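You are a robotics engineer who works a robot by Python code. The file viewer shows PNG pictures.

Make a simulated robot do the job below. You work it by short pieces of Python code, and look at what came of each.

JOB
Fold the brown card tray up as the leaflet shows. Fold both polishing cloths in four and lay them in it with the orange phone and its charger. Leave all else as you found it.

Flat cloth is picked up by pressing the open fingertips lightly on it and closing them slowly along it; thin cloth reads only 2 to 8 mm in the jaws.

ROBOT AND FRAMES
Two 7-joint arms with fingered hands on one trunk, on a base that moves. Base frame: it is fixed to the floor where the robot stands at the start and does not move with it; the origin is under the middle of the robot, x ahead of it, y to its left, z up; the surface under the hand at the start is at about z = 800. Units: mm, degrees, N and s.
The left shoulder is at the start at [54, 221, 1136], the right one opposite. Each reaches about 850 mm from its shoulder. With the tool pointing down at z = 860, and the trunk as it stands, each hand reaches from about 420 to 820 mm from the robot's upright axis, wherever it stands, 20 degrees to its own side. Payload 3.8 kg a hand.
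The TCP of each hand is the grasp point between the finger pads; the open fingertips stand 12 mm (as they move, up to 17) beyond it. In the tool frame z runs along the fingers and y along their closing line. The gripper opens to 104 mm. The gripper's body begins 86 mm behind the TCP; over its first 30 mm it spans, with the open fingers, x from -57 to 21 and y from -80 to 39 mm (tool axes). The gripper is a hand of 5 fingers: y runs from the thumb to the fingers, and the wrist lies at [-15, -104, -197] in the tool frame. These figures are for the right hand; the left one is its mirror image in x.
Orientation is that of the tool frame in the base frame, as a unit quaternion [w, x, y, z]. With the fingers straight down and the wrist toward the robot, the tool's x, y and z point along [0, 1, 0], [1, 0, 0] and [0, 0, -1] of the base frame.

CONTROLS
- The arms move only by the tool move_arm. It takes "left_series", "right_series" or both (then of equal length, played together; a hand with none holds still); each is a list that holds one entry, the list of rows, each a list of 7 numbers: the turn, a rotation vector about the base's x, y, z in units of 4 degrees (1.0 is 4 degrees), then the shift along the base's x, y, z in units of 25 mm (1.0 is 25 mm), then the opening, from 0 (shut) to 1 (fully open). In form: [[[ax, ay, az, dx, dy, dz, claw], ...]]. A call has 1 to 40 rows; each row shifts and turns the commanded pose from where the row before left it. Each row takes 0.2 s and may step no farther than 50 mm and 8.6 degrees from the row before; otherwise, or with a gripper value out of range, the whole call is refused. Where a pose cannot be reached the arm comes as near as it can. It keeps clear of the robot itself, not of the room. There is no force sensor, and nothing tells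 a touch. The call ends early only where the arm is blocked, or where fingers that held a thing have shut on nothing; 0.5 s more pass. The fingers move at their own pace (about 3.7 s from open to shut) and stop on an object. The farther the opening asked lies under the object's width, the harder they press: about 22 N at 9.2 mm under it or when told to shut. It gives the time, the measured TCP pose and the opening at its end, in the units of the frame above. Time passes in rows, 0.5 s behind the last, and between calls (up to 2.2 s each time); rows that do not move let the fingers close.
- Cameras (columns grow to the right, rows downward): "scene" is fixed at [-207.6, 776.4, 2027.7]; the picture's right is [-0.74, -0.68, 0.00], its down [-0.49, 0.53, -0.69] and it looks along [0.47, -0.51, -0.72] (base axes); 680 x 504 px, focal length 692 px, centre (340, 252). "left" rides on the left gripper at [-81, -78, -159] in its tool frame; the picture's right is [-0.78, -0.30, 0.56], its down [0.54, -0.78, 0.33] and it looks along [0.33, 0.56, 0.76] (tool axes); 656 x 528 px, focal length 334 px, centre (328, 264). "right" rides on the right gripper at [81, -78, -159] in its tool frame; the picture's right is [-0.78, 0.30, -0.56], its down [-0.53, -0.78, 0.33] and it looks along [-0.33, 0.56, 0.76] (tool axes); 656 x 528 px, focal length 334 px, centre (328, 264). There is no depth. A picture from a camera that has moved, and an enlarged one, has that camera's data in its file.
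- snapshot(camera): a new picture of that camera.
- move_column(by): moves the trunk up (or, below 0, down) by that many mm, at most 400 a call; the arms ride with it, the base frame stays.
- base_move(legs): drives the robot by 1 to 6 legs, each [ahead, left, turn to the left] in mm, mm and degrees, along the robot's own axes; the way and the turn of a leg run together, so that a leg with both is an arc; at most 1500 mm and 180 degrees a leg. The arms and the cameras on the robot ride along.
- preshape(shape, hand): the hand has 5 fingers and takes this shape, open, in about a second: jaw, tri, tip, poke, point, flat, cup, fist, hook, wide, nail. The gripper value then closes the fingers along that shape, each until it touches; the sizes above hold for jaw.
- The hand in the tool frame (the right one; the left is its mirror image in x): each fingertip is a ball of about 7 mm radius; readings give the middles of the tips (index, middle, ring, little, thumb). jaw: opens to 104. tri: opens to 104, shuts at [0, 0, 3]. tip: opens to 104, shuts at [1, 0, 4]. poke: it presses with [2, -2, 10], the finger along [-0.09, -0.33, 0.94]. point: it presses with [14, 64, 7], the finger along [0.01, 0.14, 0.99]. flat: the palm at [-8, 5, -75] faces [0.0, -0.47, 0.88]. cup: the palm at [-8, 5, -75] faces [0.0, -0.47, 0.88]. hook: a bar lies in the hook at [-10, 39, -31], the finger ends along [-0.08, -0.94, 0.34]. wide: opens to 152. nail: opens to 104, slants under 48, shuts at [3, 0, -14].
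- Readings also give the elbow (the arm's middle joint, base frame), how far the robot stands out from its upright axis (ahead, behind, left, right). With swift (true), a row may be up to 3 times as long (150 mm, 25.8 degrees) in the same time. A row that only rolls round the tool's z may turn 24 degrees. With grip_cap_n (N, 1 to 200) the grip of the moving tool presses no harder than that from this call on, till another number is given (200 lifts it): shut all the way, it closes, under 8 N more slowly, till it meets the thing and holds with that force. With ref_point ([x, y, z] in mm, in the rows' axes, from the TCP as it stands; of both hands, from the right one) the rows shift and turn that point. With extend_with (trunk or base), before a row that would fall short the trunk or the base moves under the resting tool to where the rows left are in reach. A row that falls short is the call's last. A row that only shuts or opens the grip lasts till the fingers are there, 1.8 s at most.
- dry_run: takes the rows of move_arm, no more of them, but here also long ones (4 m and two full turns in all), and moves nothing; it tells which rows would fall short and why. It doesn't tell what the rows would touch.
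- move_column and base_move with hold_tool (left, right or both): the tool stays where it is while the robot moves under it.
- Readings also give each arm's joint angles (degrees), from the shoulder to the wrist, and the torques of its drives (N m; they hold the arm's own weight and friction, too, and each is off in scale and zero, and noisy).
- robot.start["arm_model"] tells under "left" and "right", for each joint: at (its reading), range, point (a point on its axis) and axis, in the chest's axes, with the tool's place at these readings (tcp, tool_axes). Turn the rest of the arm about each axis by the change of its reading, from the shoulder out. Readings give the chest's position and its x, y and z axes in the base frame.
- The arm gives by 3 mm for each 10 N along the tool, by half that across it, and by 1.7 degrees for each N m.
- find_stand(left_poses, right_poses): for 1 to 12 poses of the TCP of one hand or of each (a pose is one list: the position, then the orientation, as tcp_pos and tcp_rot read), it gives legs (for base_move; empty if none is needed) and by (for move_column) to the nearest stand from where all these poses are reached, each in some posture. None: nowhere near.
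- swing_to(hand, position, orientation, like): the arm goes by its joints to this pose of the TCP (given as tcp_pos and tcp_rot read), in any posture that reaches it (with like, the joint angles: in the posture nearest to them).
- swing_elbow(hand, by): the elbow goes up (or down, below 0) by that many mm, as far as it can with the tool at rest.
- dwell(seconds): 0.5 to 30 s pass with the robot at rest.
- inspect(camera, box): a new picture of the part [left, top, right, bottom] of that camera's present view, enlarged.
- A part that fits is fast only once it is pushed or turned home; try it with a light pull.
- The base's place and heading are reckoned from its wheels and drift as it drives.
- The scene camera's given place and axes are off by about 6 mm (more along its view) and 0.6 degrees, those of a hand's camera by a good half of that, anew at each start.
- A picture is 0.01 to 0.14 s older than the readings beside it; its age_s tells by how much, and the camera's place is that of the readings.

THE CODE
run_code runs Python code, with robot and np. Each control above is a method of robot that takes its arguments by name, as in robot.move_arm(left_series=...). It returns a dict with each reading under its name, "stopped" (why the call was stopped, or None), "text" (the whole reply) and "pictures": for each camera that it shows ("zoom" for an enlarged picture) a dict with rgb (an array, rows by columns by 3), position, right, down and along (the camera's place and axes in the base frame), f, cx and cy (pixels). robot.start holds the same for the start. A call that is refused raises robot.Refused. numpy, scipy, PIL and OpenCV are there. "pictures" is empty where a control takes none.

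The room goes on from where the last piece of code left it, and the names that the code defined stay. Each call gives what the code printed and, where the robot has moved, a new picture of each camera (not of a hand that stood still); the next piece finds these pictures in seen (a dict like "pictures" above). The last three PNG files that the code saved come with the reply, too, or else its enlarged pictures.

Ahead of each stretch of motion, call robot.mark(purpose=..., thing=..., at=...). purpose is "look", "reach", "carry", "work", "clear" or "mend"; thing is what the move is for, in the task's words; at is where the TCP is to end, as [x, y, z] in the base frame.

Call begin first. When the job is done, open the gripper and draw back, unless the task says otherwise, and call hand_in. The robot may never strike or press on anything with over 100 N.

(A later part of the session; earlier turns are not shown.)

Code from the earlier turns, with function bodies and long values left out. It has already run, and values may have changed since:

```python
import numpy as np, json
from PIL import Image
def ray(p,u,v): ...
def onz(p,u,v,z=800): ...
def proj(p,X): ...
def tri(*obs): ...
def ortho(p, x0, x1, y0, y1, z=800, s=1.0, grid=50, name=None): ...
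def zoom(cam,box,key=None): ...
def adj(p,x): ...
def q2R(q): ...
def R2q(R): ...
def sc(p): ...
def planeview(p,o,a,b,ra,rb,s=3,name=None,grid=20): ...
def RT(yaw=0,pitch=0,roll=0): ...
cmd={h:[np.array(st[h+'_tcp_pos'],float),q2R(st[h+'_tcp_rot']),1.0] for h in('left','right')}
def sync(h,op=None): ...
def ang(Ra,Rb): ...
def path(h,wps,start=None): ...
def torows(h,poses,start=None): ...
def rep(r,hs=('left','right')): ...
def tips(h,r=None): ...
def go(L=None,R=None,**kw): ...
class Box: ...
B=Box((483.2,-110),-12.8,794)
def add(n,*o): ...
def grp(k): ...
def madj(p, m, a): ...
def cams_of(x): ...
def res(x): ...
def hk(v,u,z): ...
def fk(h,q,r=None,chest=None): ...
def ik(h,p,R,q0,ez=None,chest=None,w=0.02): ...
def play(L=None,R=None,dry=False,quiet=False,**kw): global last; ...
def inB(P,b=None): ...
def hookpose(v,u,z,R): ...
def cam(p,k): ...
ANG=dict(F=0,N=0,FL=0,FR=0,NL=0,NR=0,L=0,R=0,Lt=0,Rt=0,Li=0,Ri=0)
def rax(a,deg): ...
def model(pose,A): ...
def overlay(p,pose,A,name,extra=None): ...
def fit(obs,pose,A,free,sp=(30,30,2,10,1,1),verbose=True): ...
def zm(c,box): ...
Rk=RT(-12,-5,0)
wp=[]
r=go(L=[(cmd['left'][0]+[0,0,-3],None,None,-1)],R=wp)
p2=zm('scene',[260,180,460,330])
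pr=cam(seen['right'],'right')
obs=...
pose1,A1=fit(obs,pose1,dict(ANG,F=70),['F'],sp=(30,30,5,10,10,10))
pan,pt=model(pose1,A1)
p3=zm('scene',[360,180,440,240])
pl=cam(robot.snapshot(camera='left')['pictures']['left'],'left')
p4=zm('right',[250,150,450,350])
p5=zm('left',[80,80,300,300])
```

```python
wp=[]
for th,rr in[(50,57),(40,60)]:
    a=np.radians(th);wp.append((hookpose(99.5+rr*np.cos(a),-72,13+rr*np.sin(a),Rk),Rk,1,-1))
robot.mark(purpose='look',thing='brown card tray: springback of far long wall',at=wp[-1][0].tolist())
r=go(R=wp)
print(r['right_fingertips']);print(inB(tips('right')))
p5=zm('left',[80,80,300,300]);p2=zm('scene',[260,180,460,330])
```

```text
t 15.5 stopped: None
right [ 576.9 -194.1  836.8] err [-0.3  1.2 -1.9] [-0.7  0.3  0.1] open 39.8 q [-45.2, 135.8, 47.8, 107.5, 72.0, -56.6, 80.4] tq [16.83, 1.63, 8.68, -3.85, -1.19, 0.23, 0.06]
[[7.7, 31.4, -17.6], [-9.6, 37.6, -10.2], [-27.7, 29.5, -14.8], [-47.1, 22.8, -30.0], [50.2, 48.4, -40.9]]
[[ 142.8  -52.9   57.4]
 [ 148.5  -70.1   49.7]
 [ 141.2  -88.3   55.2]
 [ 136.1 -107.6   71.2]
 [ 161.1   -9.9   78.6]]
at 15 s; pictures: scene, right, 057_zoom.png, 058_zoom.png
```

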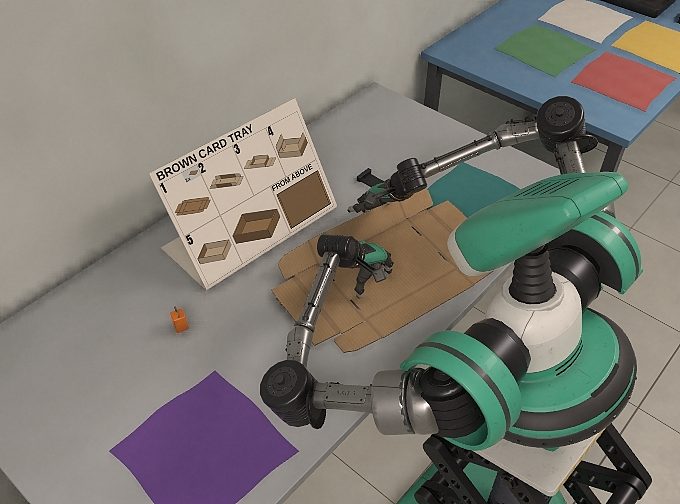

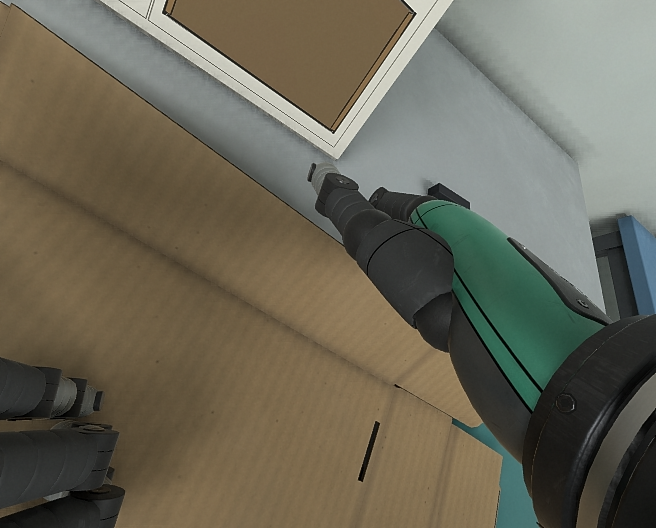

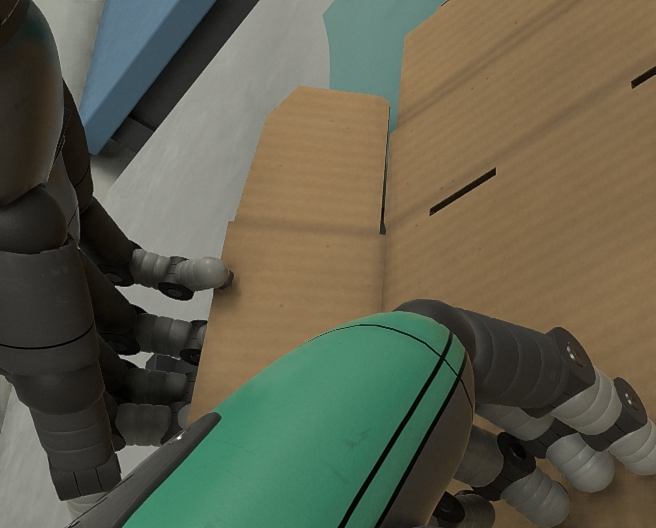

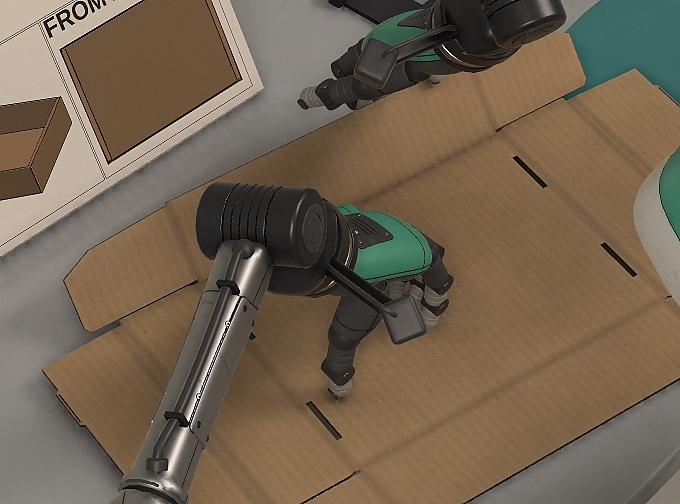

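```python
pr=cam(seen['right'],'right')
obs=[(p2,'earFL_tip',64,280),(p2,'earFL_ch',89,249),(p2,'baseFL',197,281),(p2,'inL_F',42,370),(p2,'slotNL_i',308,402),(p2,'slotNL_o',339,438),(p2,'baseNL',360,471),(p2,'baseFR',496,130),(p2,'slotFR_o',514,156),(p2,'slotNR_o',634,275),(p2,'inR_F',636,69),(p2,'earFR_tip',569,33),(p2,'wallFL',165,204),
(pr,'baseFR',395,386),(pr,'slotFR_o',378,422),(pr,'slotFR_i',360,481),(pr,'inR_F',503,457),(pr,'wallFL',14,4),
(p5,'baseFR',383,234),(p5,'wallFR',228,222),(p5,'earFR_tip',299,86),(p5,'slotFR_o',430,212),(p5,'slotFR_i',496,172)]
pose1,A1=fit(obs,pose1,dict(ANG,F=45),['F','FR','FL'],sp=(30,30,3,10,10,10))
pan,pt=model(pose1,A1);print({k:inB(pt[k])[0].tolist() for k in('baseFR','baseFL','baseNL','baseNR','wallFR','wallFL')})
```

```text
pose [ 4.867e+02 -1.205e+02  8.000e+02 -1.180e+01  4.300e+00 -4.000e-01] {'F': np.float64(45.0), 'FR': np.float64(0.1), 'FL': np.float64(0.3)} res mm [0.3 0.6 0.7 0.9 0.2 0.5 1.  1.4 2.1 1.2 2.  1.9 1.9 2.4 2.1 2.  3.  2.4
 0.5 0.8 0.4 0.2 0.6]
{'baseFR': [105.9, -144.4, 14.3], 'baseFL': [101.5, 128.7, 12.4], 'baseNL': [-94.5, 125.5, -2.4], 'baseNR': [-90.1, -147.7, -0.4], 'wallFR': [146.4, -142.8, 60.6], 'wallFL': [142.0, 129.1, 58.7]}
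at 15 s; pictures: none, as the robot has not moved
```

```python
p=cmd['right'][0].copy()
robot.mark(purpose='mend',thing='brown card tray: free the far wall edge from the fingers',at=(p+B.v*20+[0,0,60]).tolist())
r=go(R=[(p+B.v*14+[0,0,15],None,None,-2),(p+B.v*20+[0,0,32],None,None,-1),(p+B.v*0+[0,0,70],None,None,-2)])
last=robot.preshape(shape='jaw',hand='right');rep(last)
pr=zm('right',[0,0,656,528]);p5=zm('left',[80,80,300,300]);p2=zm('scene',[260,180,460,330])
```

```text
t 17.0 stopped: None
right [ 577.6 -195.7  908.2] err [ 0.4 -0.4 -0.5] [ 0.1 -0.   0.4] open 39.8 q [-37.8, 134.0, 50.8, 107.2, 81.0, -61.4, 72.8] tq [13.84, 2.5, 7.85, -2.62, -0.48, 0.15, 0.0]
t 17.9 stopped: None
left [468.6 -47.2 816.1] err [ 0.5 -2.2  1.4] [ 0.1 -0.1  0. ] open 70.9 q [77.8, 30.3, -69.6, 101.7, 84.8, -65.7, -26.3] tq [6.53, 2.67, 1.28, 0.76, -0.19, -2.3, 0.01]
right [ 576.7 -195.5  908. ] err [-0.5 -0.2 -0.7] [0.1 0.  0.4] open 96.1 q [-37.7, 133.9, 50.7, 107.3, 81.1, -61.5, 72.7] tq [13.91, 3.33, 7.4, -3.01, -0.51, 0.17, -0.03]
at 18 s; pictures: scene, right, left, 062_zoom.png, 063_zoom.png, 064_zoom.png
```

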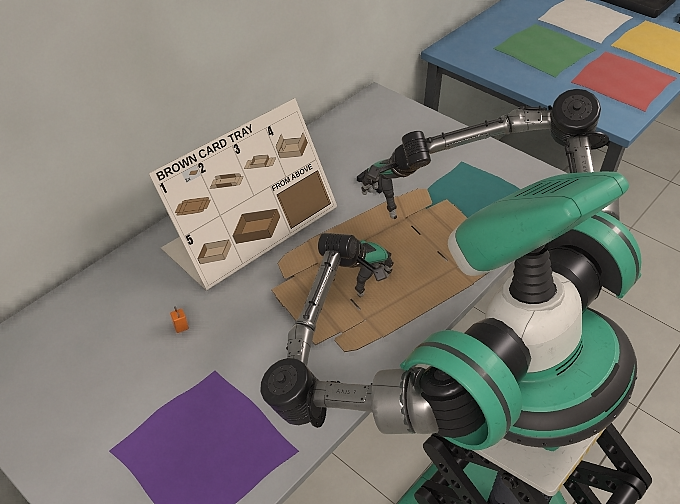

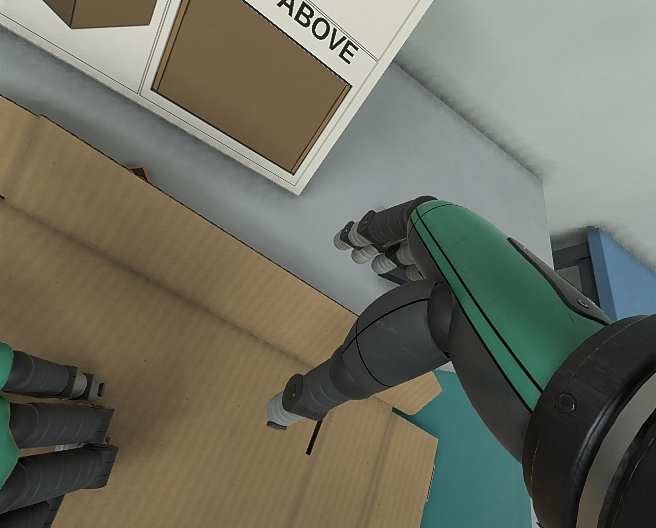

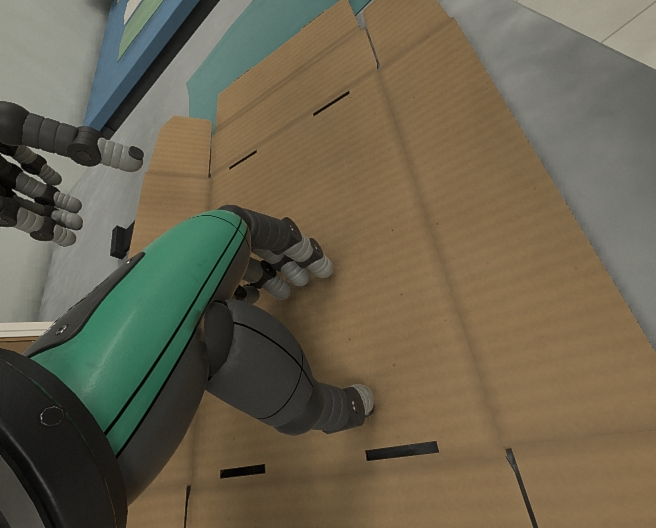

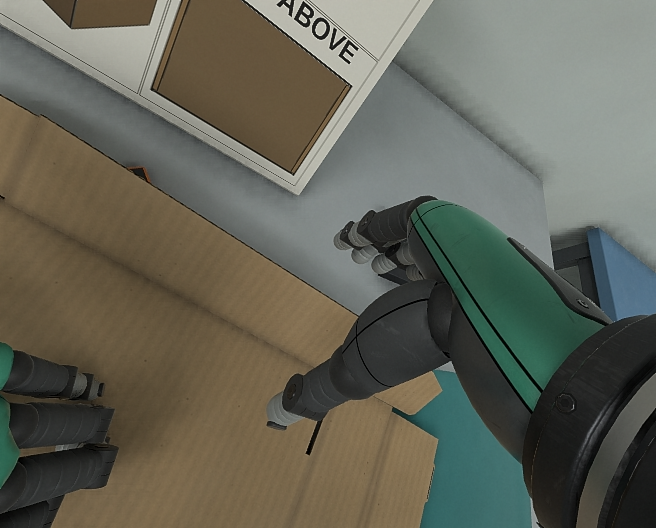

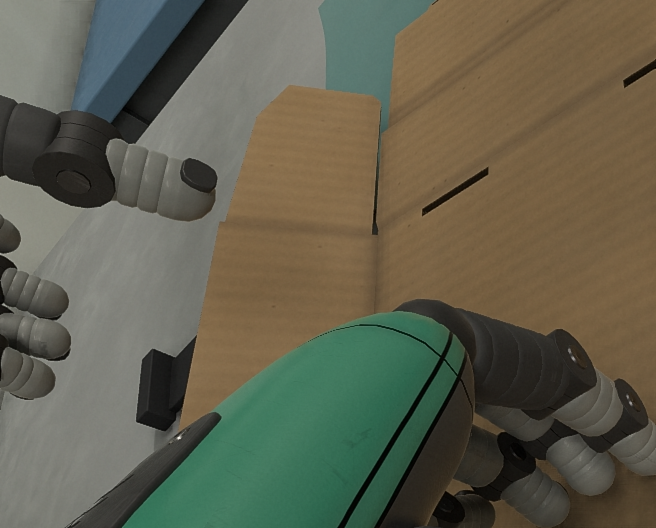

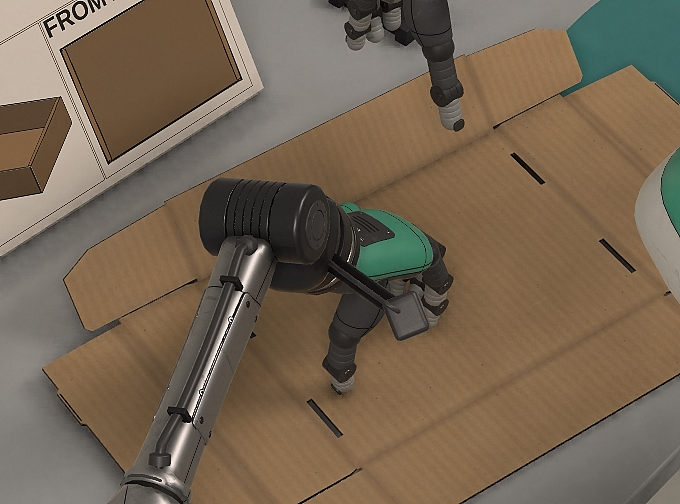

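```python
obs=[(p2,'earFL_tip',64,280),(p2,'earFL_ch',88,249),(p2,'baseFL',196,281),(p2,'inL_F',42,370),(p2,'slotNL_i',310,400),(p2,'slotNL_o',340,436),(p2,'baseNL',361,468),(p2,'baseFR',494,127),(p2,'slotFR_o',512,153),(p2,'slotNR_o',633,271),(p2,'inR_F',633,65),(p2,'earFR_tip',565,29),(p2,'wallFL',165,203),(p2,'earFR_ch',537,28),
(pr,'slotFR_i',308,454),(pr,'inR_F',438,439),(pr,'wallFL',42,114),(pr,'earFR_tip',442,390),
(p5,'baseFR',375,234),(p5,'wallFR',220,221),(p5,'earFR_tip',289,84),(p5,'slotFR_o',422,212),(p5,'slotFR_i',488,171)]
pose1,A1=fit(obs,pose1,dict(ANG,F=45),['F','FR','FL'],sp=(30,30,3,10,10,10))
pan,pt=model(pose1,A1);print({k:inB(pt[k])[0].tolist() for k in('baseFR','baseFL','baseNL','baseNR','wallFR','wallFL')})
print(last['right_fingertips'],last['left_fingertips'])
```

```text
pose [ 4.889e+02 -1.224e+02  7.999e+02 -1.130e+01  4.200e+00 -6.000e-01] {'F': np.float64(46.6), 'FR': np.float64(0.1), 'FL': np.float64(-0.8)} res mm [0.  0.5 1.4 0.9 0.9 0.2 0.6 1.4 2.1 1.4 2.  2.1 1.6 2.  1.5 1.5 2.7 1.
 0.9 1.2 1.4 0.6 0.9]
{'baseFR': [109.8, -144.8, 14.4], 'baseFL': [102.9, 128.3, 11.8], 'baseNL': [-93.1, 123.2, -2.6], 'baseNR': [-86.2, -149.9, 0.0], 'wallFR': [149.0, -142.8, 61.7], 'wallFL': [142.1, 129.1, 59.1]}
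[[6.5, 58.8, 2.5], [-10.8, 58.1, 2.8], [-25.9, 57.5, 0.4], [-43.7, 55.0, -18.4], [7.7, -55.3, 2.9]] [[-6.2, 42.8, 3.0], [12.1, 47.1, 3.1], [26.6, 44.1, -0.5], [42.6, 45.2, -12.9], [0.5, -41.5, 3.5]]
at 18 s; pictures: none, as the robot has not moved
```

```python
B=Box((488.9,-122.4),-11.3,794)
def fy(o): return 7.3+51.7*o     # finger tip centre y in tool frame for opening o
def fpose(v,u,z,R,o,b=None,hand='right'):
    # pose that puts the index/middle tip centre at box point (v,u,z)
    return (b or B)(v,u,z)-R@np.array([-2.5 if hand=='right' else 2.5,fy(o),4])
Rj=RT(-11.3,-15,0);o=.6;u0=-40;hz=17
wp=[(fpose(166,u0,88,Rj,o),Rj,o,-4),(fpose(160,u0,52,Rj,o),Rj,o,-2)]
for v,z in[(148,51),(137,58),(125,63),(112,66),(99,67),(88,65),(78,62),(71,58)]:
    wp.append((fpose(v,u0,z,Rj,o),Rj,o,-1))
go(R=wp,dry=True)
robot.mark(purpose='work',thing='brown card tray: fold far long wall up',at=wp[-1][0].tolist())
r=go(R=wp)
print(r['right_fingertips']);print(inB(tips('right')));rep(r,['left'])
pr=cam(r['pictures']['right'],'right');p5=zm('left',[140,80,360,300]);p2=zm('scene',[260,180,460,330])
```

```text
every row is in reach
right fingertips at the last pose, as now bent (base frame): [[573.0, -170.0, 846.0], [569.0, -186.0, 845.0], [567.0, -202.0, 849.0], [566.0, -218.0, 867.0], [462.0, -148.0, 878.0]]
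t 21.3 stopped: None
right [ 518.1 -165.7  867.8] err [2.2 0.3 2. ] [-0.1 -0.5  0.4] open 61.4 q [-40.3, 134.5, 50.7, 113.2, 85.8, -63.2, 75.9] tq [11.03, 2.38, 5.46, 0.28, 0.83, -0.28, -0.12]
[[5.9, 38.5, 3.8], [-11.1, 38.6, 3.9], [-28.1, 39.2, -0.2], [-43.0, 41.0, -13.0], [-0.2, -40.3, 2.8]]
[[ 73.4 -30.6  60.5]
 [ 73.7 -47.6  60.4]
 [ 75.3 -64.6  64.2]
 [ 80.4 -79.4  76.2]
 [ -2.6 -37.2  81.1]]
t 21.3 stopped: None
left [467.1 -46.7 815.6] err [-1.  -1.7  0.9] [-0.1 -0.  -0.3] open 72.8 q [77.6, 30.4, -69.6, 101.7, 85.1, -65.6, -26.9] tq [6.95, 2.1, 1.96, 0.1, -0.55, -1.3, 0.06]
Traceback (most recent call last):
  File "code31", line 14, in <module>
    pr=cam(r['pictures']['right'],'right');p5=zm('left',[140,80,360,300]);p2=zm('scene',[260,180,460,330])
           ~~~~~~~~~~~~~^^^^^^^^^
KeyError: 'right'
at 21 s; pictures: scene, right
```

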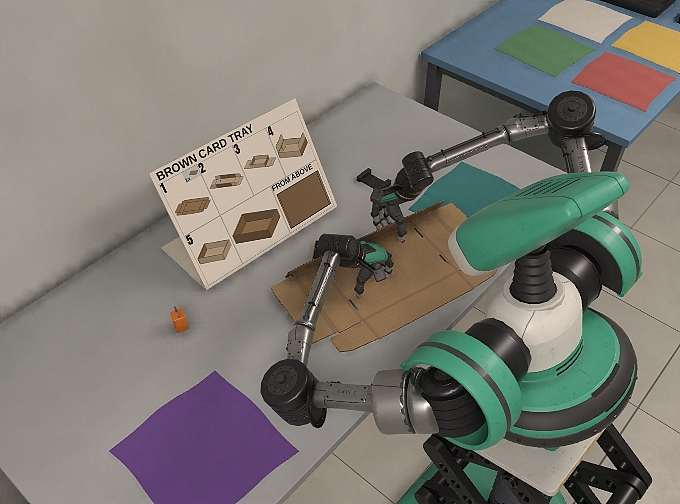

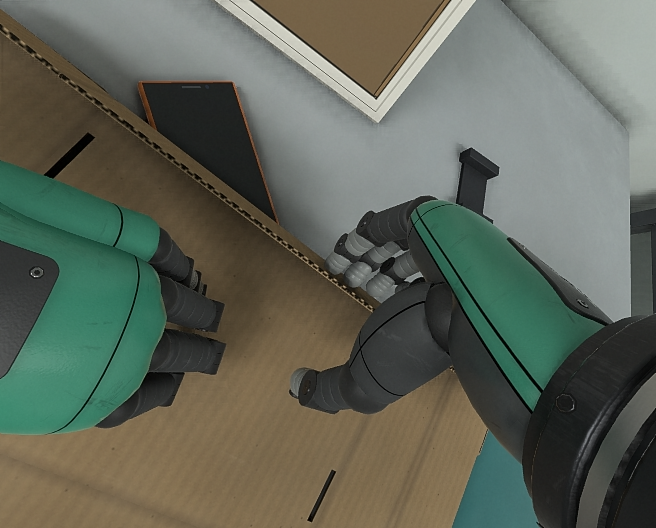

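```python
pr=cam(seen['right'],'right');p5=zm('left',[140,80,360,300]);p2=zm('scene',[260,180,460,330])
ortho(pr,480,720,-200,60,802,3,20,'a.png');Image.fromarray(p5['rgb']).save('b.png');Image.fromarray(p2['rgb']).save('c.png')
```

```text
at 21 s; pictures: a.png, b.png, c.png
```

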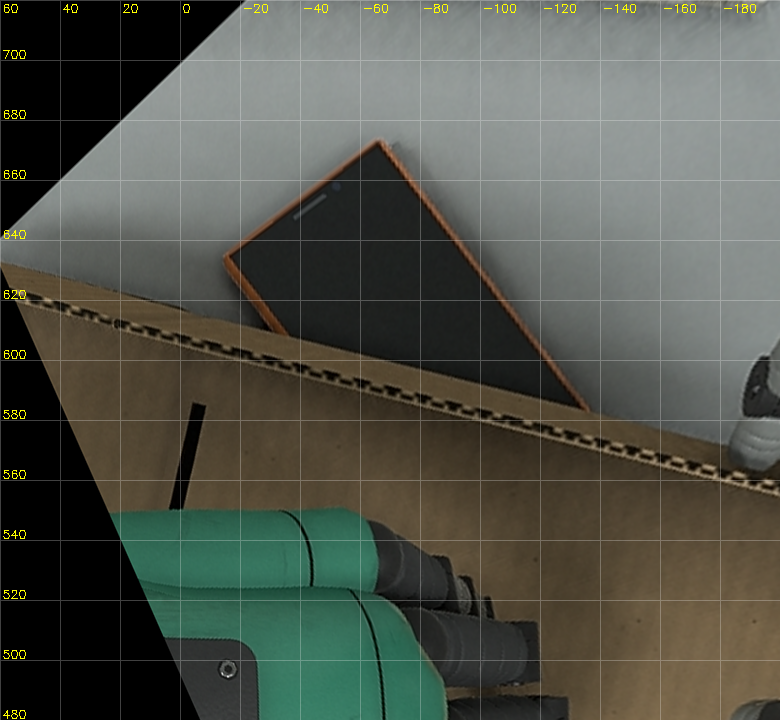

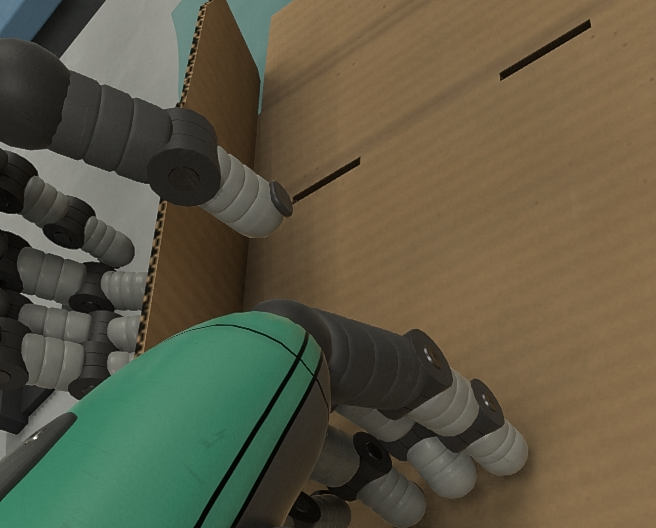

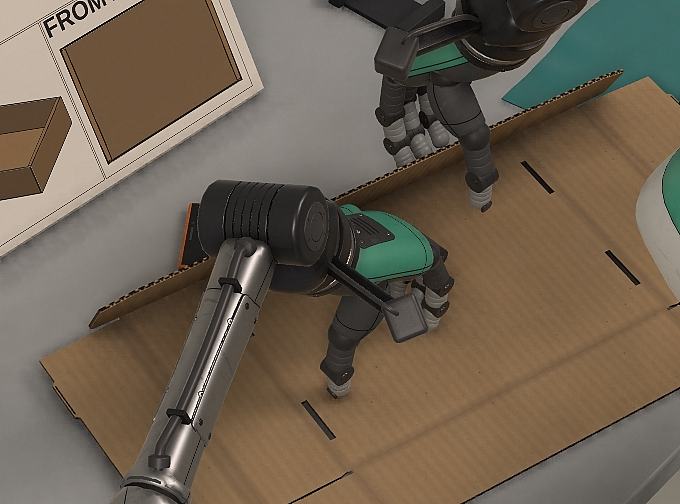

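```python
obs=[(p2,'earFL_tip',102,311),(p2,'inL_F',39,360),(p2,'slotNL_i',304,402),(p2,'slotNL_o',333,439),(p2,'baseNL',351,472),(p2,'slotFR_o',522,162),(p2,'slotNR_o',638,283),(p2,'inR_F',648,77),(p2,'earFR_tip',623,72),
(pr,'slotNR_i',333,471),(pr,'slotNR_o',310,521),(pr,'slotFL_o',91,135),
(p5,'earFR_tip',222,0),(p5,'slotFR_i',360,161),(p5,'slotNR_i',500,77),(p5,'slotNR_o',591,23),(p5,'inR_F',272,16)]
pose1,A1=fit(obs,pose1,dict(ANG,F=115),['F'],sp=(30,30,3,10,10,10))
wp=[(fpose(v,u0,z,Rj,o),Rj,o,-1) for v,z in[(82,61),(96,63),(110,61),(120,59)]]
robot.mark(purpose='work',thing='brown card tray: let far long wall spring back',at=wp[-1][0].tolist())
r=go(R=wp);print(inB(tips('right')))
p5=zm('left',[140,80,360,300]);p2=zm('scene',[260,180,460,330])
```

```text
pose [ 4.833e+02 -1.184e+02  8.012e+02 -1.410e+01  4.100e+00 -4.000e-01] {'F': np.float64(116.7)} res mm [2.1 0.9 0.6 0.6 0.6 2.9 1.  2.8 2.2 0.9 2.2 1.5 0.3 0.2 1.1 2.7 1.3]
t 23.3 stopped: None
right [ 564.7 -174.1  866. ] err [ 0.8  1.5 -0.8] [0.  0.  0.3] open 61.4 q [-44.2, 138.8, 51.6, 101.3, 89.9, -61.3, 68.0] tq [14.74, 2.48, 7.05, -2.9, -0.47, 0.28, -0.03]
[[120.7 -29.7  58.4]
 [120.8 -46.7  58.2]
 [122.6 -63.7  62. ]
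 [127.7 -78.6  73.9]
 [ 44.8 -36.3  79.7]]
at 23 s; pictures: scene, right, 072_zoom.png, 073_zoom.png
```

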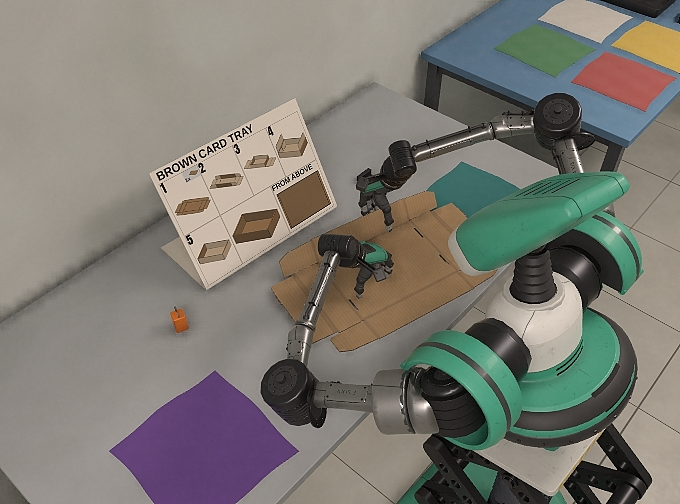

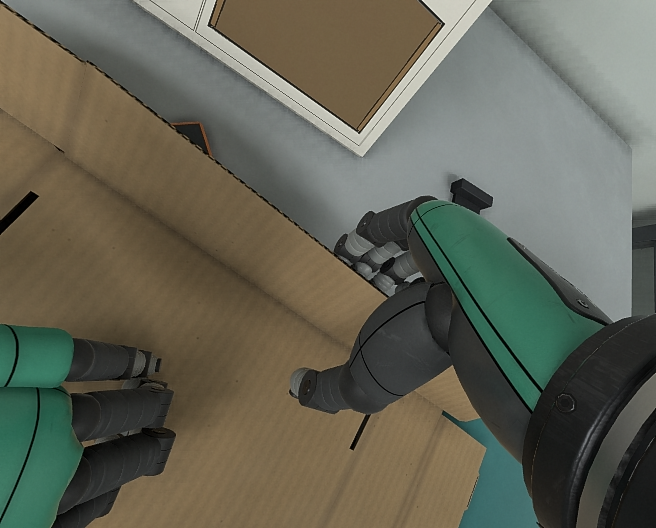

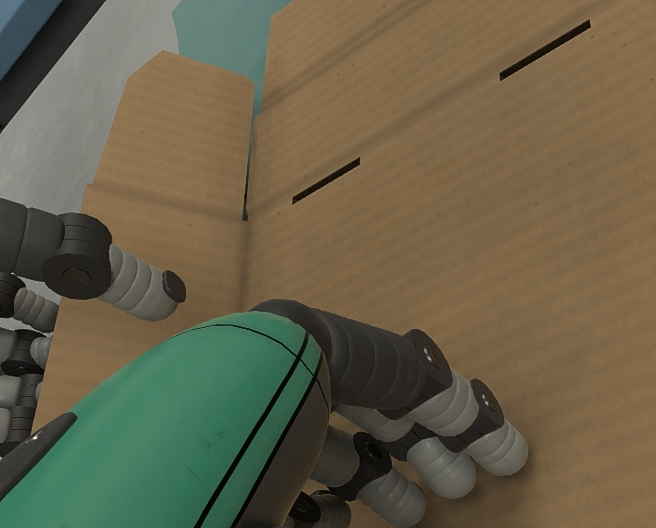

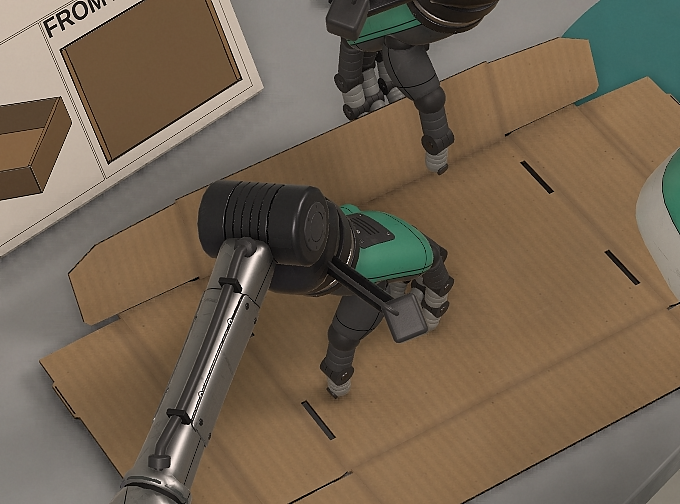

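```python
B=Box((483.3,-118.4),-14.1,794)
Rj=RT(-14,-15,0);u0=-42
def arcp(th,rr,hv=99,hz=14): a=np.radians(th);return hv+rr*np.cos(a),hz+rr*np.sin(a)
wp=[]
for th,rr in[(75,50),(92,50),(108,49),(123,48),(137,48),(149,48),(158,48),(158,48),(158,48),(158,48),(158,48),(142,48),(124,49),(106,50),(88,50),(70,51),(60,53)]:
    v,z=arcp(th,rr);wp.append((fpose(v,u0,z,Rj,o),Rj,o,-1))
robot.mark(purpose='work',thing='brown card tray: crease far long wall',at=wp[7][0].tolist())
r=go(R=wp);print(inB(tips('right')))
p5=zm('left',[140,80,360,300]);p2=zm('scene',[260,180,460,330])
```

```text
t 27.9 stopped: None
right [ 560.6 -176.8  866.8] err [ 0.1  1.8 -0.9] [-0.2 -0.1  0.3] open 61.0 q [-43.0, 138.5, 50.7, 102.6, 89.6, -62.0, 71.5] tq [14.73, 1.53, 7.0, -2.65, -0.39, 0.25, 0.05]
[[125.4 -31.7  59.2]
 [125.6 -48.7  59.2]
 [127.3 -65.7  63. ]
 [132.5 -80.4  75. ]
 [ 51.  -38.   80.1]]
at 28 s; pictures: scene, right, 076_zoom.png, 077_zoom.png
```

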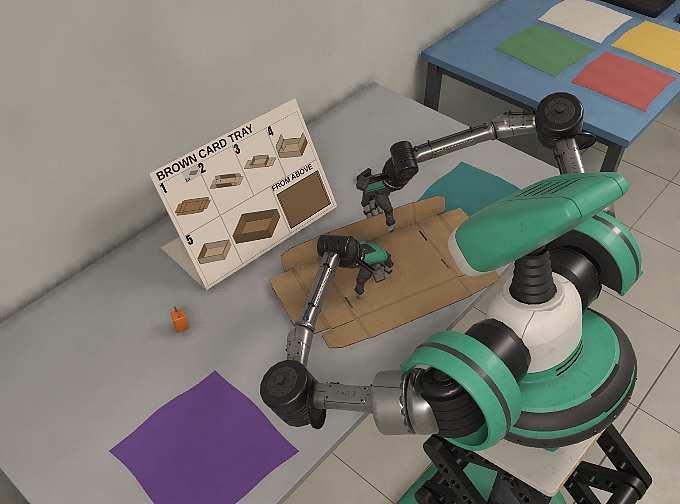

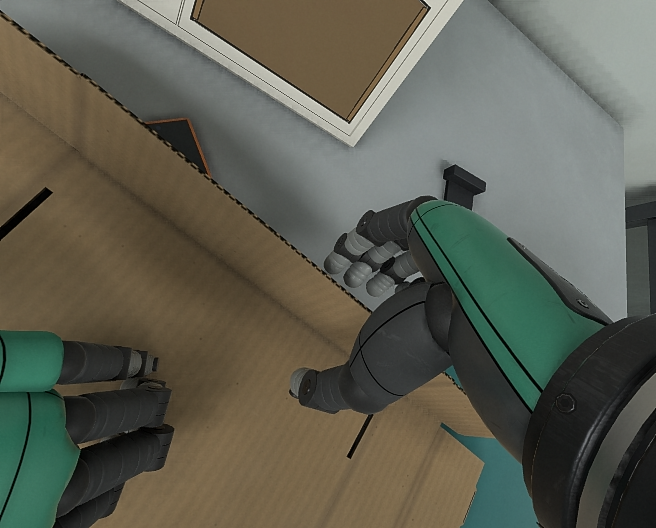

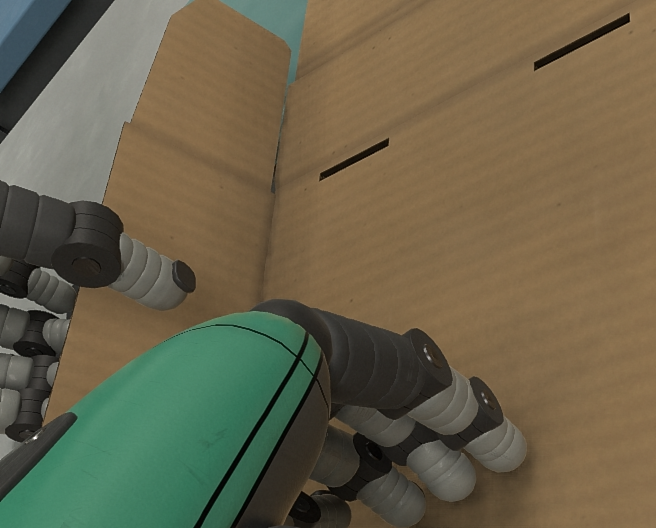

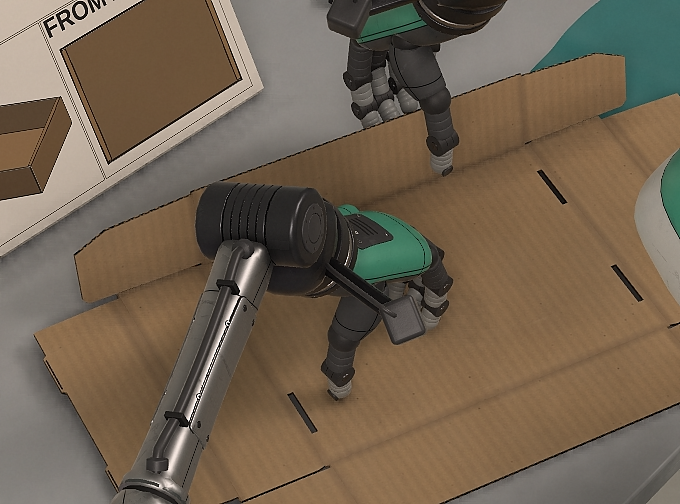

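```python
pr=cam(seen['right'],'right')
obs=[(p2,'earFL_tip',75,256),(p2,'earFL_ch',106,230),(p2,'inL_F',33,336),(p2,'slotNL_i',291,393),(p2,'slotNL_o',314,431),(p2,'baseNL',330,466),(p2,'slotFR_o',540,170),(p2,'slotFR_i',563,203),(p2,'slotNR_o',639,300),(p2,'earFR_tip',624,57),(p2,'wallFR',522,75),
(pr,'slotFR_i',348,457),(pr,'slotFL_o',49,190),(pr,'inR_F',484,462),
(p5,'wallFR',124,122),(p5,'baseFR',273,190),(p5,'slotFR_o',320,177),(p5,'slotFR_i',389,143),(p5,'slotNR_i',534,66),(p5,'slotNR_o',630,18)]
pose1,A1=fit(obs,pose1,dict(ANG,F=70),['F','FL','FR'],sp=(30,30,3,10,10,10))
ortho(cam(seen['scene'],'scene'),200,800,-650,250,795,1.2,50,'a.png')
p=zm('scene',[400,140,560,260]);Image.fromarray(p['rgb']).save('b.png')
```

```text
pose [ 4.825e+02 -1.170e+02  8.007e+02 -1.950e+01  3.900e+00 -5.000e-01] {'F': np.float64(74.8), 'FL': np.float64(-1.8), 'FR': np.float64(-1.6)} res mm [0.3 1.  1.6 0.6 0.7 0.7 1.3 2.9 2.3 2.2 1.6 1.1 1.2 2.4 2.  2.4 0.3 0.5
 1.8 2.9]
at 28 s; pictures: a.png, b.png
```

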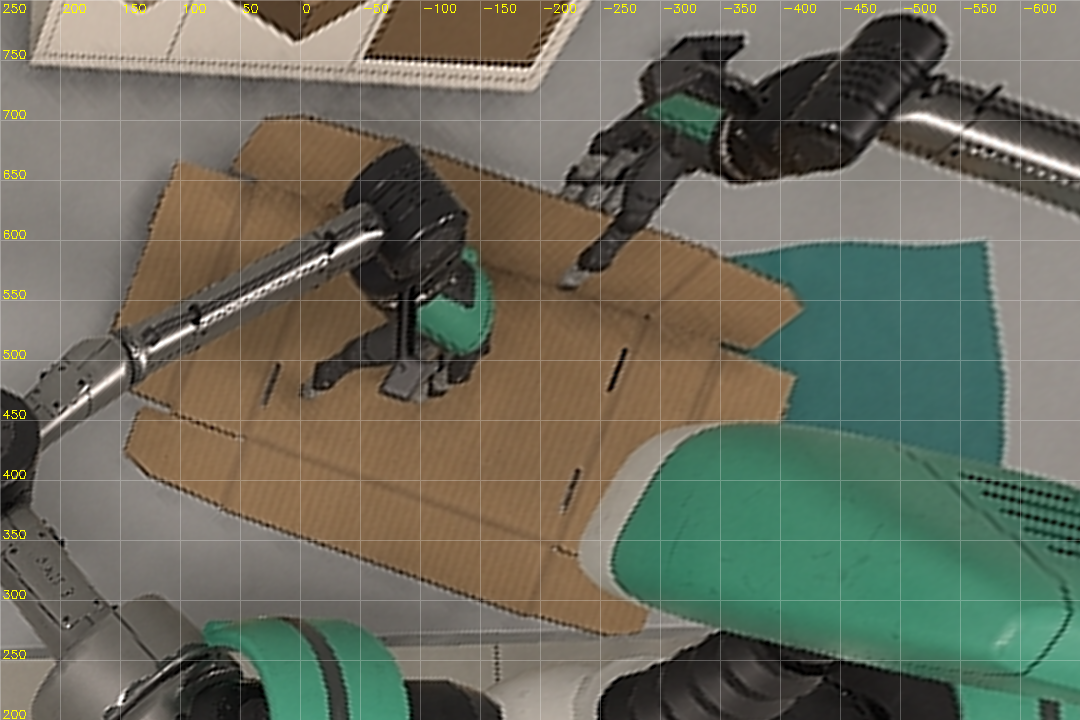

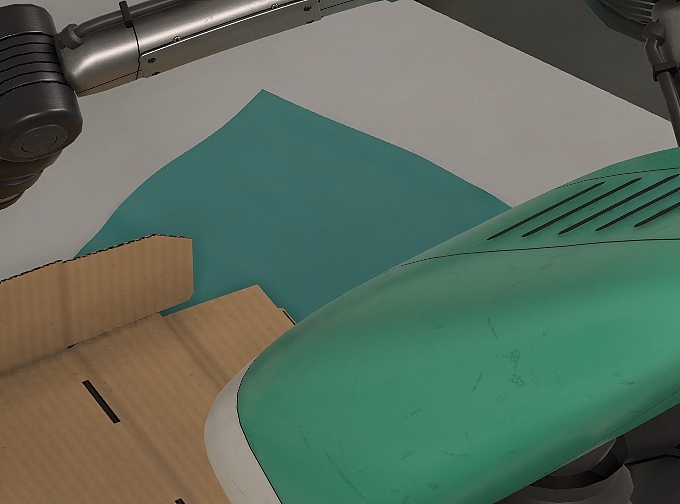

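```python
pl=cam(robot.snapshot(camera='left')['pictures']['left'],'left')
ortho(pl,200,420,-450,50,794,2.4,20,'a.png')
ps=zm('scene',[240,340,440,504]);ortho(ps,200,400,150,600,794,2.4,20,'b.png')
Image.fromarray(ps['rgb']).save('c.png')
```

```text
at 28 s; pictures: a.png, b.png, c.png
```

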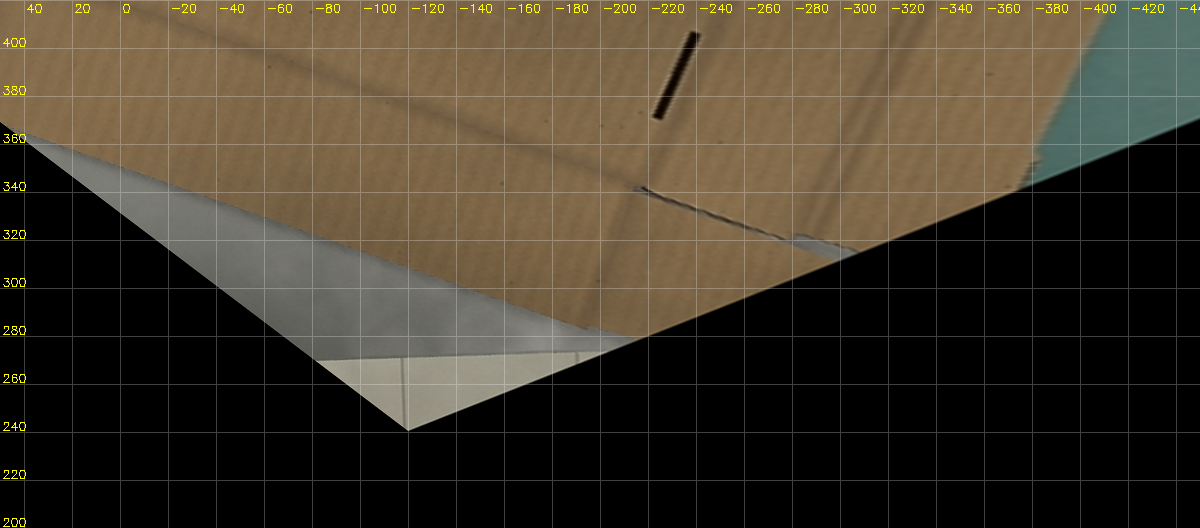

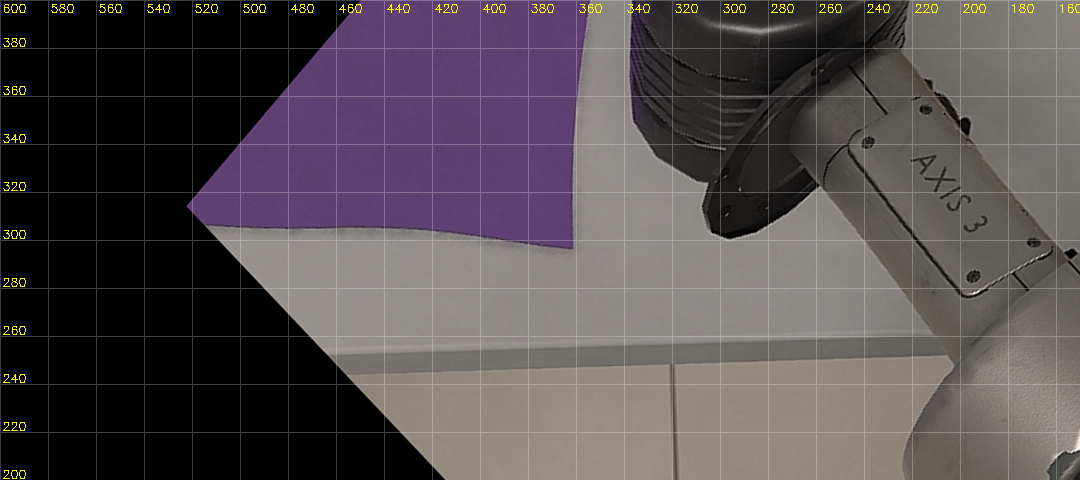

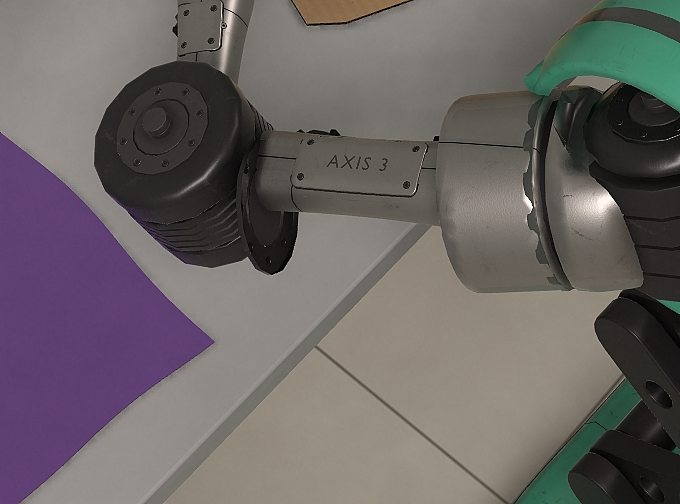

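```python
BT=Box((328.5,0),1.9,794)
def P7(p,R): return [float(a) for a in p]+R2q(R)
flat=np.array([-11,106,-19.])
def flatpose(v,u,z,R,h='right',b=None): return (b or BT)(v,u,z)-R@(flat*([1,1,1] if h=='right' else [-1,1,1]))
Rf=RT(12,10)
RP=[P7(flatpose(-150,0,-15,Rf),Rf),P7(flatpose(-55,0,20,Rf),Rf),P7(flatpose(-85,-190,-15,Rf),Rf),P7(BT(0,-250,40),RT(90,30)),P7(BT(0,-110,45),RT(90,0)),P7(BT(0,-20,20),RT(90,0)),P7(BT(110,-200,70),RT(45,0))]
LP=[P7(BT(-10,20,20),RT(-88)),P7(flatpose(-85,190,-15,RT(-12,10),'left'),RT(-12,10)),P7(BT(0,250,40),RT(-90,30)),P7(BT(0,110,45),RT(-90,0)),P7(BT(110,200,70),RT(-45,0))]
r=robot.find_stand(left_poses=LP,right_poses=RP);print(r['text'])
cp,cR=np.array(last['chest position']),np.array(last['chest axes']).T
for back in(160,220,280):
  for h,PP in(('right',RP),('left',LP)):
    print(back,h)
    for P in PP:
        q,e,ea,el=ik(h,np.array(P[:3]),q2R(P[3:]),np.array([60,40,-60,100,60,-60,20.]),chest=(cp+[-back,0,0],cR),w=.01);print('   ',q.round(),round(e,1),round(ea,1),el.round())
```

```text
legs: [[-150.0, 75.0, 0.0]]
by: 100.0
160 right
    [ 10.  30. -82. 144. -47. -97.  60.] 14.1 4.6 [ -96. -342.  802.]
    [ 24.  27. -64. 144. -18. -99.  52.] 7.9 2.1 [ -21. -328.  803.]
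    [ 100.  106. -141.  144.  -17.  -22.   85.] 41.2 12.3 [-148. -506. 1049.]
    [ 38.  44.  -7.  84. 112. -95. -76.] 0.0 0.0 [  29. -421.  887.]
    [ 65.  45. -47. 103.  93. -81. -44.] 0.0 0.0 [ 100. -413.  947.]
    [ 68.  34. -55. 101.  85. -76. -36.] 0.0 0.0 [ 133. -365.  934.]
    [ 72.  50. -48.  93.  78. -70. -12.] 0.0 0.0 [ 100. -430.  978.]
160 left
    [ 67.  36. -56. 104.  83. -74. -32.] 0.0 0.0 [128. 373. 934.]
    [ 101.  108. -147.  144.  -37.  -21.   99.] 45.0 14.1 [-159.  505. 1047.]
    [ 33.  44.  -3.  88. 112. -96. -74.] 0.0 0.0 [ 14. 423. 879.]
    [ 64.  46. -47. 105.  93. -81. -43.] 0.0 0.0 [ 97. 418. 947.]
    [ 70.  53. -47.  97.  79. -70. -12.] 0.0 0.0 [ 89. 441. 978.]
220 right
    [ 19.  32. -72. 144. -28. -93.  59.] 7.3 1.8 [-110. -353.  809.]
    [ 46.  36. -69. 139.   1. -93.  65.] 0.0 0.0 [  -0. -368.  860.]
    [ 22.  90. -50. 144.   7. -42.  78.] 20.6 4.3 [-122. -512. 1048.]
    [ 54.  40. -18.  65. 110. -97. -81.] 0.0 0.0 [  27. -401.  913.]
    [ 70.  37. -47.  87.  91. -85. -51.] 0.0 0.0 [  74. -377.  951.]
    [ 72.  27. -54.  84.  85. -79. -45.] 0.0 0.0 [  96. -330.  941.]
    [ 78.  39. -49.  75.  77. -71. -21.] 0.0 0.0 [  81. -388.  983.]
220 left
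    [ 71.  29. -55.  88.  84. -77. -41.] 0.0 0.0 [ 91. 340. 939.]
    [ 118.   90. -147.  144.    6.  -40.   79.] 27.9 6.0 [-122.  514. 1048.]
    [ 50.  42. -15.  71. 111. -96. -79.] 0.0 0.0 [ 11. 410. 904.]
    [ 70.  38. -47.  89.  91. -84. -50.] 0.0 0.0 [ 70. 383. 949.]
    [ 76.  42. -49.  79.  77. -71. -20.] 0.0 0.0 [ 70. 402. 980.]
280 right
    [ 38.  38. -73. 140.  -9. -90.  67.] 0.0 0.0 [ -94. -377.  847.]
    [ 50.  34. -65. 130.   8. -86.  61.] 0.0 0.0 [ -41. -363.  871.]
    [ 42.  82. -63. 140.  13. -50.  71.] 0.0 0.0 [-160. -506. 1016.]
    [  73.   30.  -25.   36.  103. -101.  -92.] 0.0 0.0 [  33. -357.  962.]
    [ 77.  27. -48.  66.  89. -87. -60.] 0.0 0.0 [  48. -333.  968.]
    [ 78.  17. -52.  63.  84. -81. -56.] 0.0 0.0 [  61. -284.  960.]
    [ 86.  26. -50.  49.  76. -71. -33.] 0.0 0.0 [  61. -330. 1007.]
280 left
    [ 76.  20. -53.  69.  84. -79. -51.] 0.0 0.0 [ 55. 298. 954.]
    [ 42.  82. -64. 142.  11. -52.  73.] 0.0 0.0 [-161.  507. 1016.]
    [  67.   34.  -23.   47.  106. -100.  -88.] 0.0 0.0 [ 13. 374. 941.]
    [ 77.  28. -48.  69.  89. -87. -59.] 0.0 0.0 [ 44. 339. 964.]
    [ 84.  30. -50.  55.  77. -71. -30.] 0.0 0.0 [ 51. 349. 999.]
at 28 s; pictures: scene
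```

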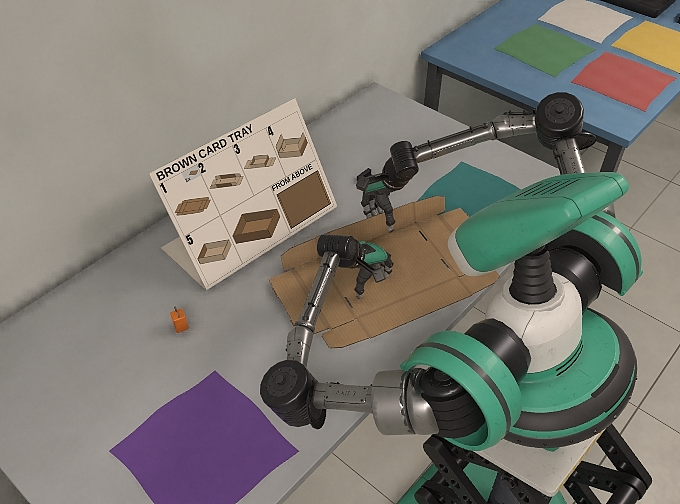

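```python
B=Box((482.5,-117),-19.5,794)
Rg=RT(-19.5,-11,0)
robot.mark(purpose='reach',thing='brown card tray: far long wall',at=B(110,-8,58).tolist())
pl0=cmd['left'][0].copy()
r=go(L=[(pl0+[0,0,25],None,None,-2),([455,110,890],None,None,-4),([450,200,905],None,None,-3)],
     R=[(B(103,-35,60),Rg,.42,-4),(B(110,-8,58),Rg,.2,-5),(None,None,0,-1)])
print(r['right_fingertips'])
```

```text
t 32.5 stopped: None
left [448.9 200.  898.7] err [-1.1  0.  -6.3] [ 1.1  0.7 -0.3] open 75.5 q [74.4, 68.5, -52.1, 112.1, 112.4, -79.4, -49.8] tq [7.79, 4.57, 6.84, 0.83, 0.33, 0.81, 0.01]
right [ 583.6 -159.8  851.1] err [ 0.1  1.5 -0.9] [0.1 0.2 0.4] open 0.2 q [-47.7, 143.0, 52.9, 99.6, 83.2, -62.6, 81.9] tq [15.34, 1.85, 7.28, -3.03, -0.45, 0.2, -0.06]
[[6.5, 7.4, 4.1], [-10.7, 4.5, 2.6], [-28.3, 2.9, -0.5], [-41.4, 4.0, -12.3], [1.0, -6.2, 2.5]]
at 33 s; pictures: scene, right, left
```

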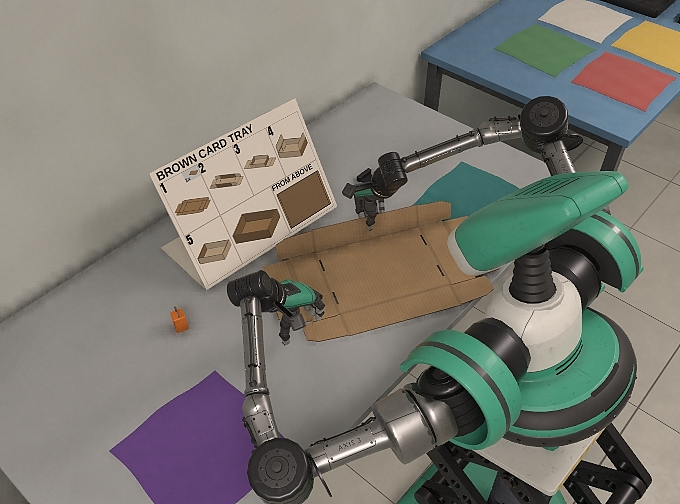

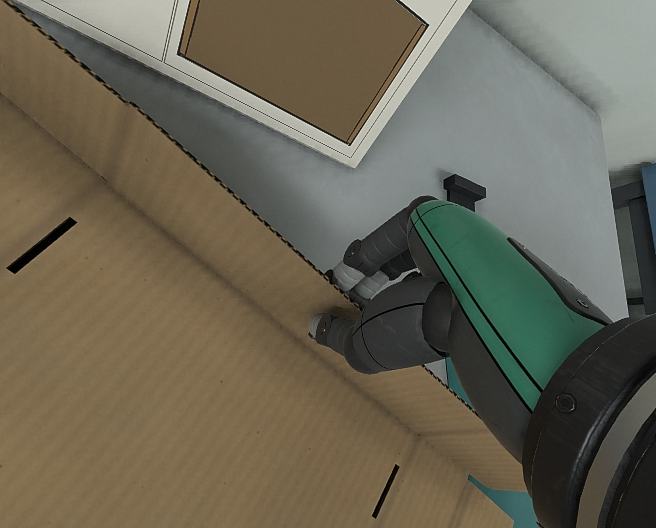

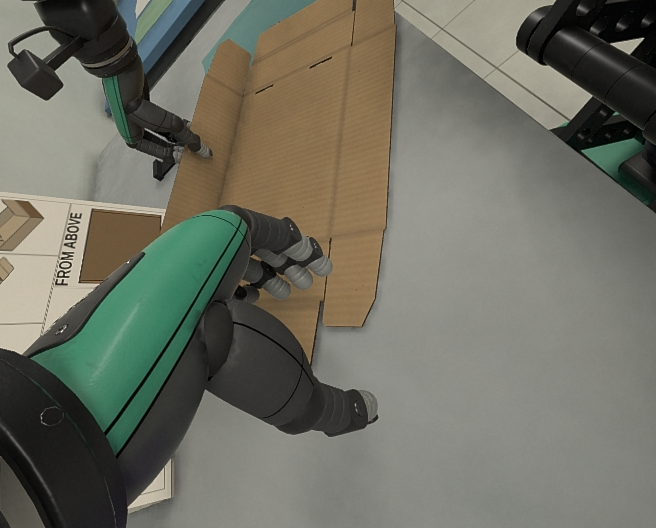

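```python
sync('left')
pr=cam(seen['right'],'right');pl=cam(seen['left'],'left');p2=zm('scene',[280,190,500,353])
```

```text
at 33 s; pictures: 086_zoom.png
```

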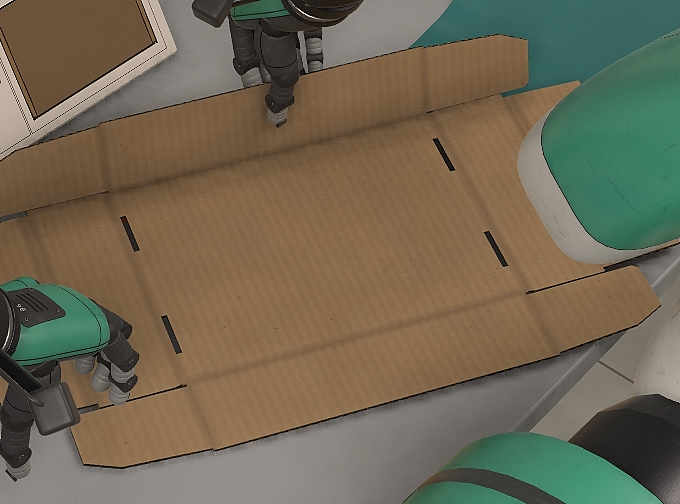

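```python
obs=[(p2,'wallFL',99,125),(p2,'baseFL',108,192),(p2,'slotFL_o',123,217),(p2,'slotFL_i',137,250),(p2,'slotNL_i',165,316),(p2,'slotNL_o',179,353),(p2,'baseNL',186,385),(p2,'wallNL',214,449),(p2,'slotFR_o',435,139),(p2,'slotFR_i',452,170),(p2,'slotNR_i',487,232),(p2,'slotNR_o',505,266),(p2,'baseNR',527,292),(p2,'earFR_tip',527,39),(p2,'earNR_tip',660,306),
(pr,'slotFL_o',73,220),(pr,'slotFL_i',10,270),(pr,'slotFR_o',397,465),(pr,'slotFR_i',374,517),(pl,'earNL_tip',364,326),(pl,'baseNL',330,239)]
pose1,A1=fit(obs,pose1,dict(ANG,F=75),['F'],sp=(30,30,3,10,10,10))
g0=cmd['right'][0].copy();Rg=cmd['right'][1].copy()
def carried(c,yaw,dz):
    Rz=rax((0,0,1),yaw-pose1[3]);d=g0-pose1[:3];d[2]=0
    return np.array([c[0],c[1],g0[2]+dz])+Rz@d,Rz@Rg
wp=[(*carried(pose1[:2]+[-3,8],pose1[3]+1,14),0,-2),(*carried([478,-50],-12,16),0,-4),(*carried([470,0],1.9,14),0,-4)]
print(wp[-1][0]);go(R=wp,dry=True)
```

```text
pose [ 492.9 -105.   801.2  -28.1    3.3   -1. ] {'F': np.float64(71.3)} res mm [0.9 0.9 0.5 0.7 0.7 0.1 0.2 1.9 1.6 1.3 1.1 1.  0.4 1.2 1.  1.5 0.8 2.6
 3.6 2.4 1.1]
[576.60657061  -3.39920746 866.        ]
right hand would fall short: row 7, 8, 9, 10 (row 7: joint 1, 2 at its end (1 is at the shoulder); short by 10.0 mm and 2.0 degrees; another posture of the arm reaches the last pose; with extend_with the robot looks for a place from which the rows are in reach)
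right fingertips at the last pose, as now bent (base frame): [[582.0, 5.0, 860.0], [583.0, -11.0, 861.0], [585.0, -29.0, 864.0], [591.0, -42.0, 877.0], [571.0, -2.0, 864.0]]
at 33 s; pictures: scene
```

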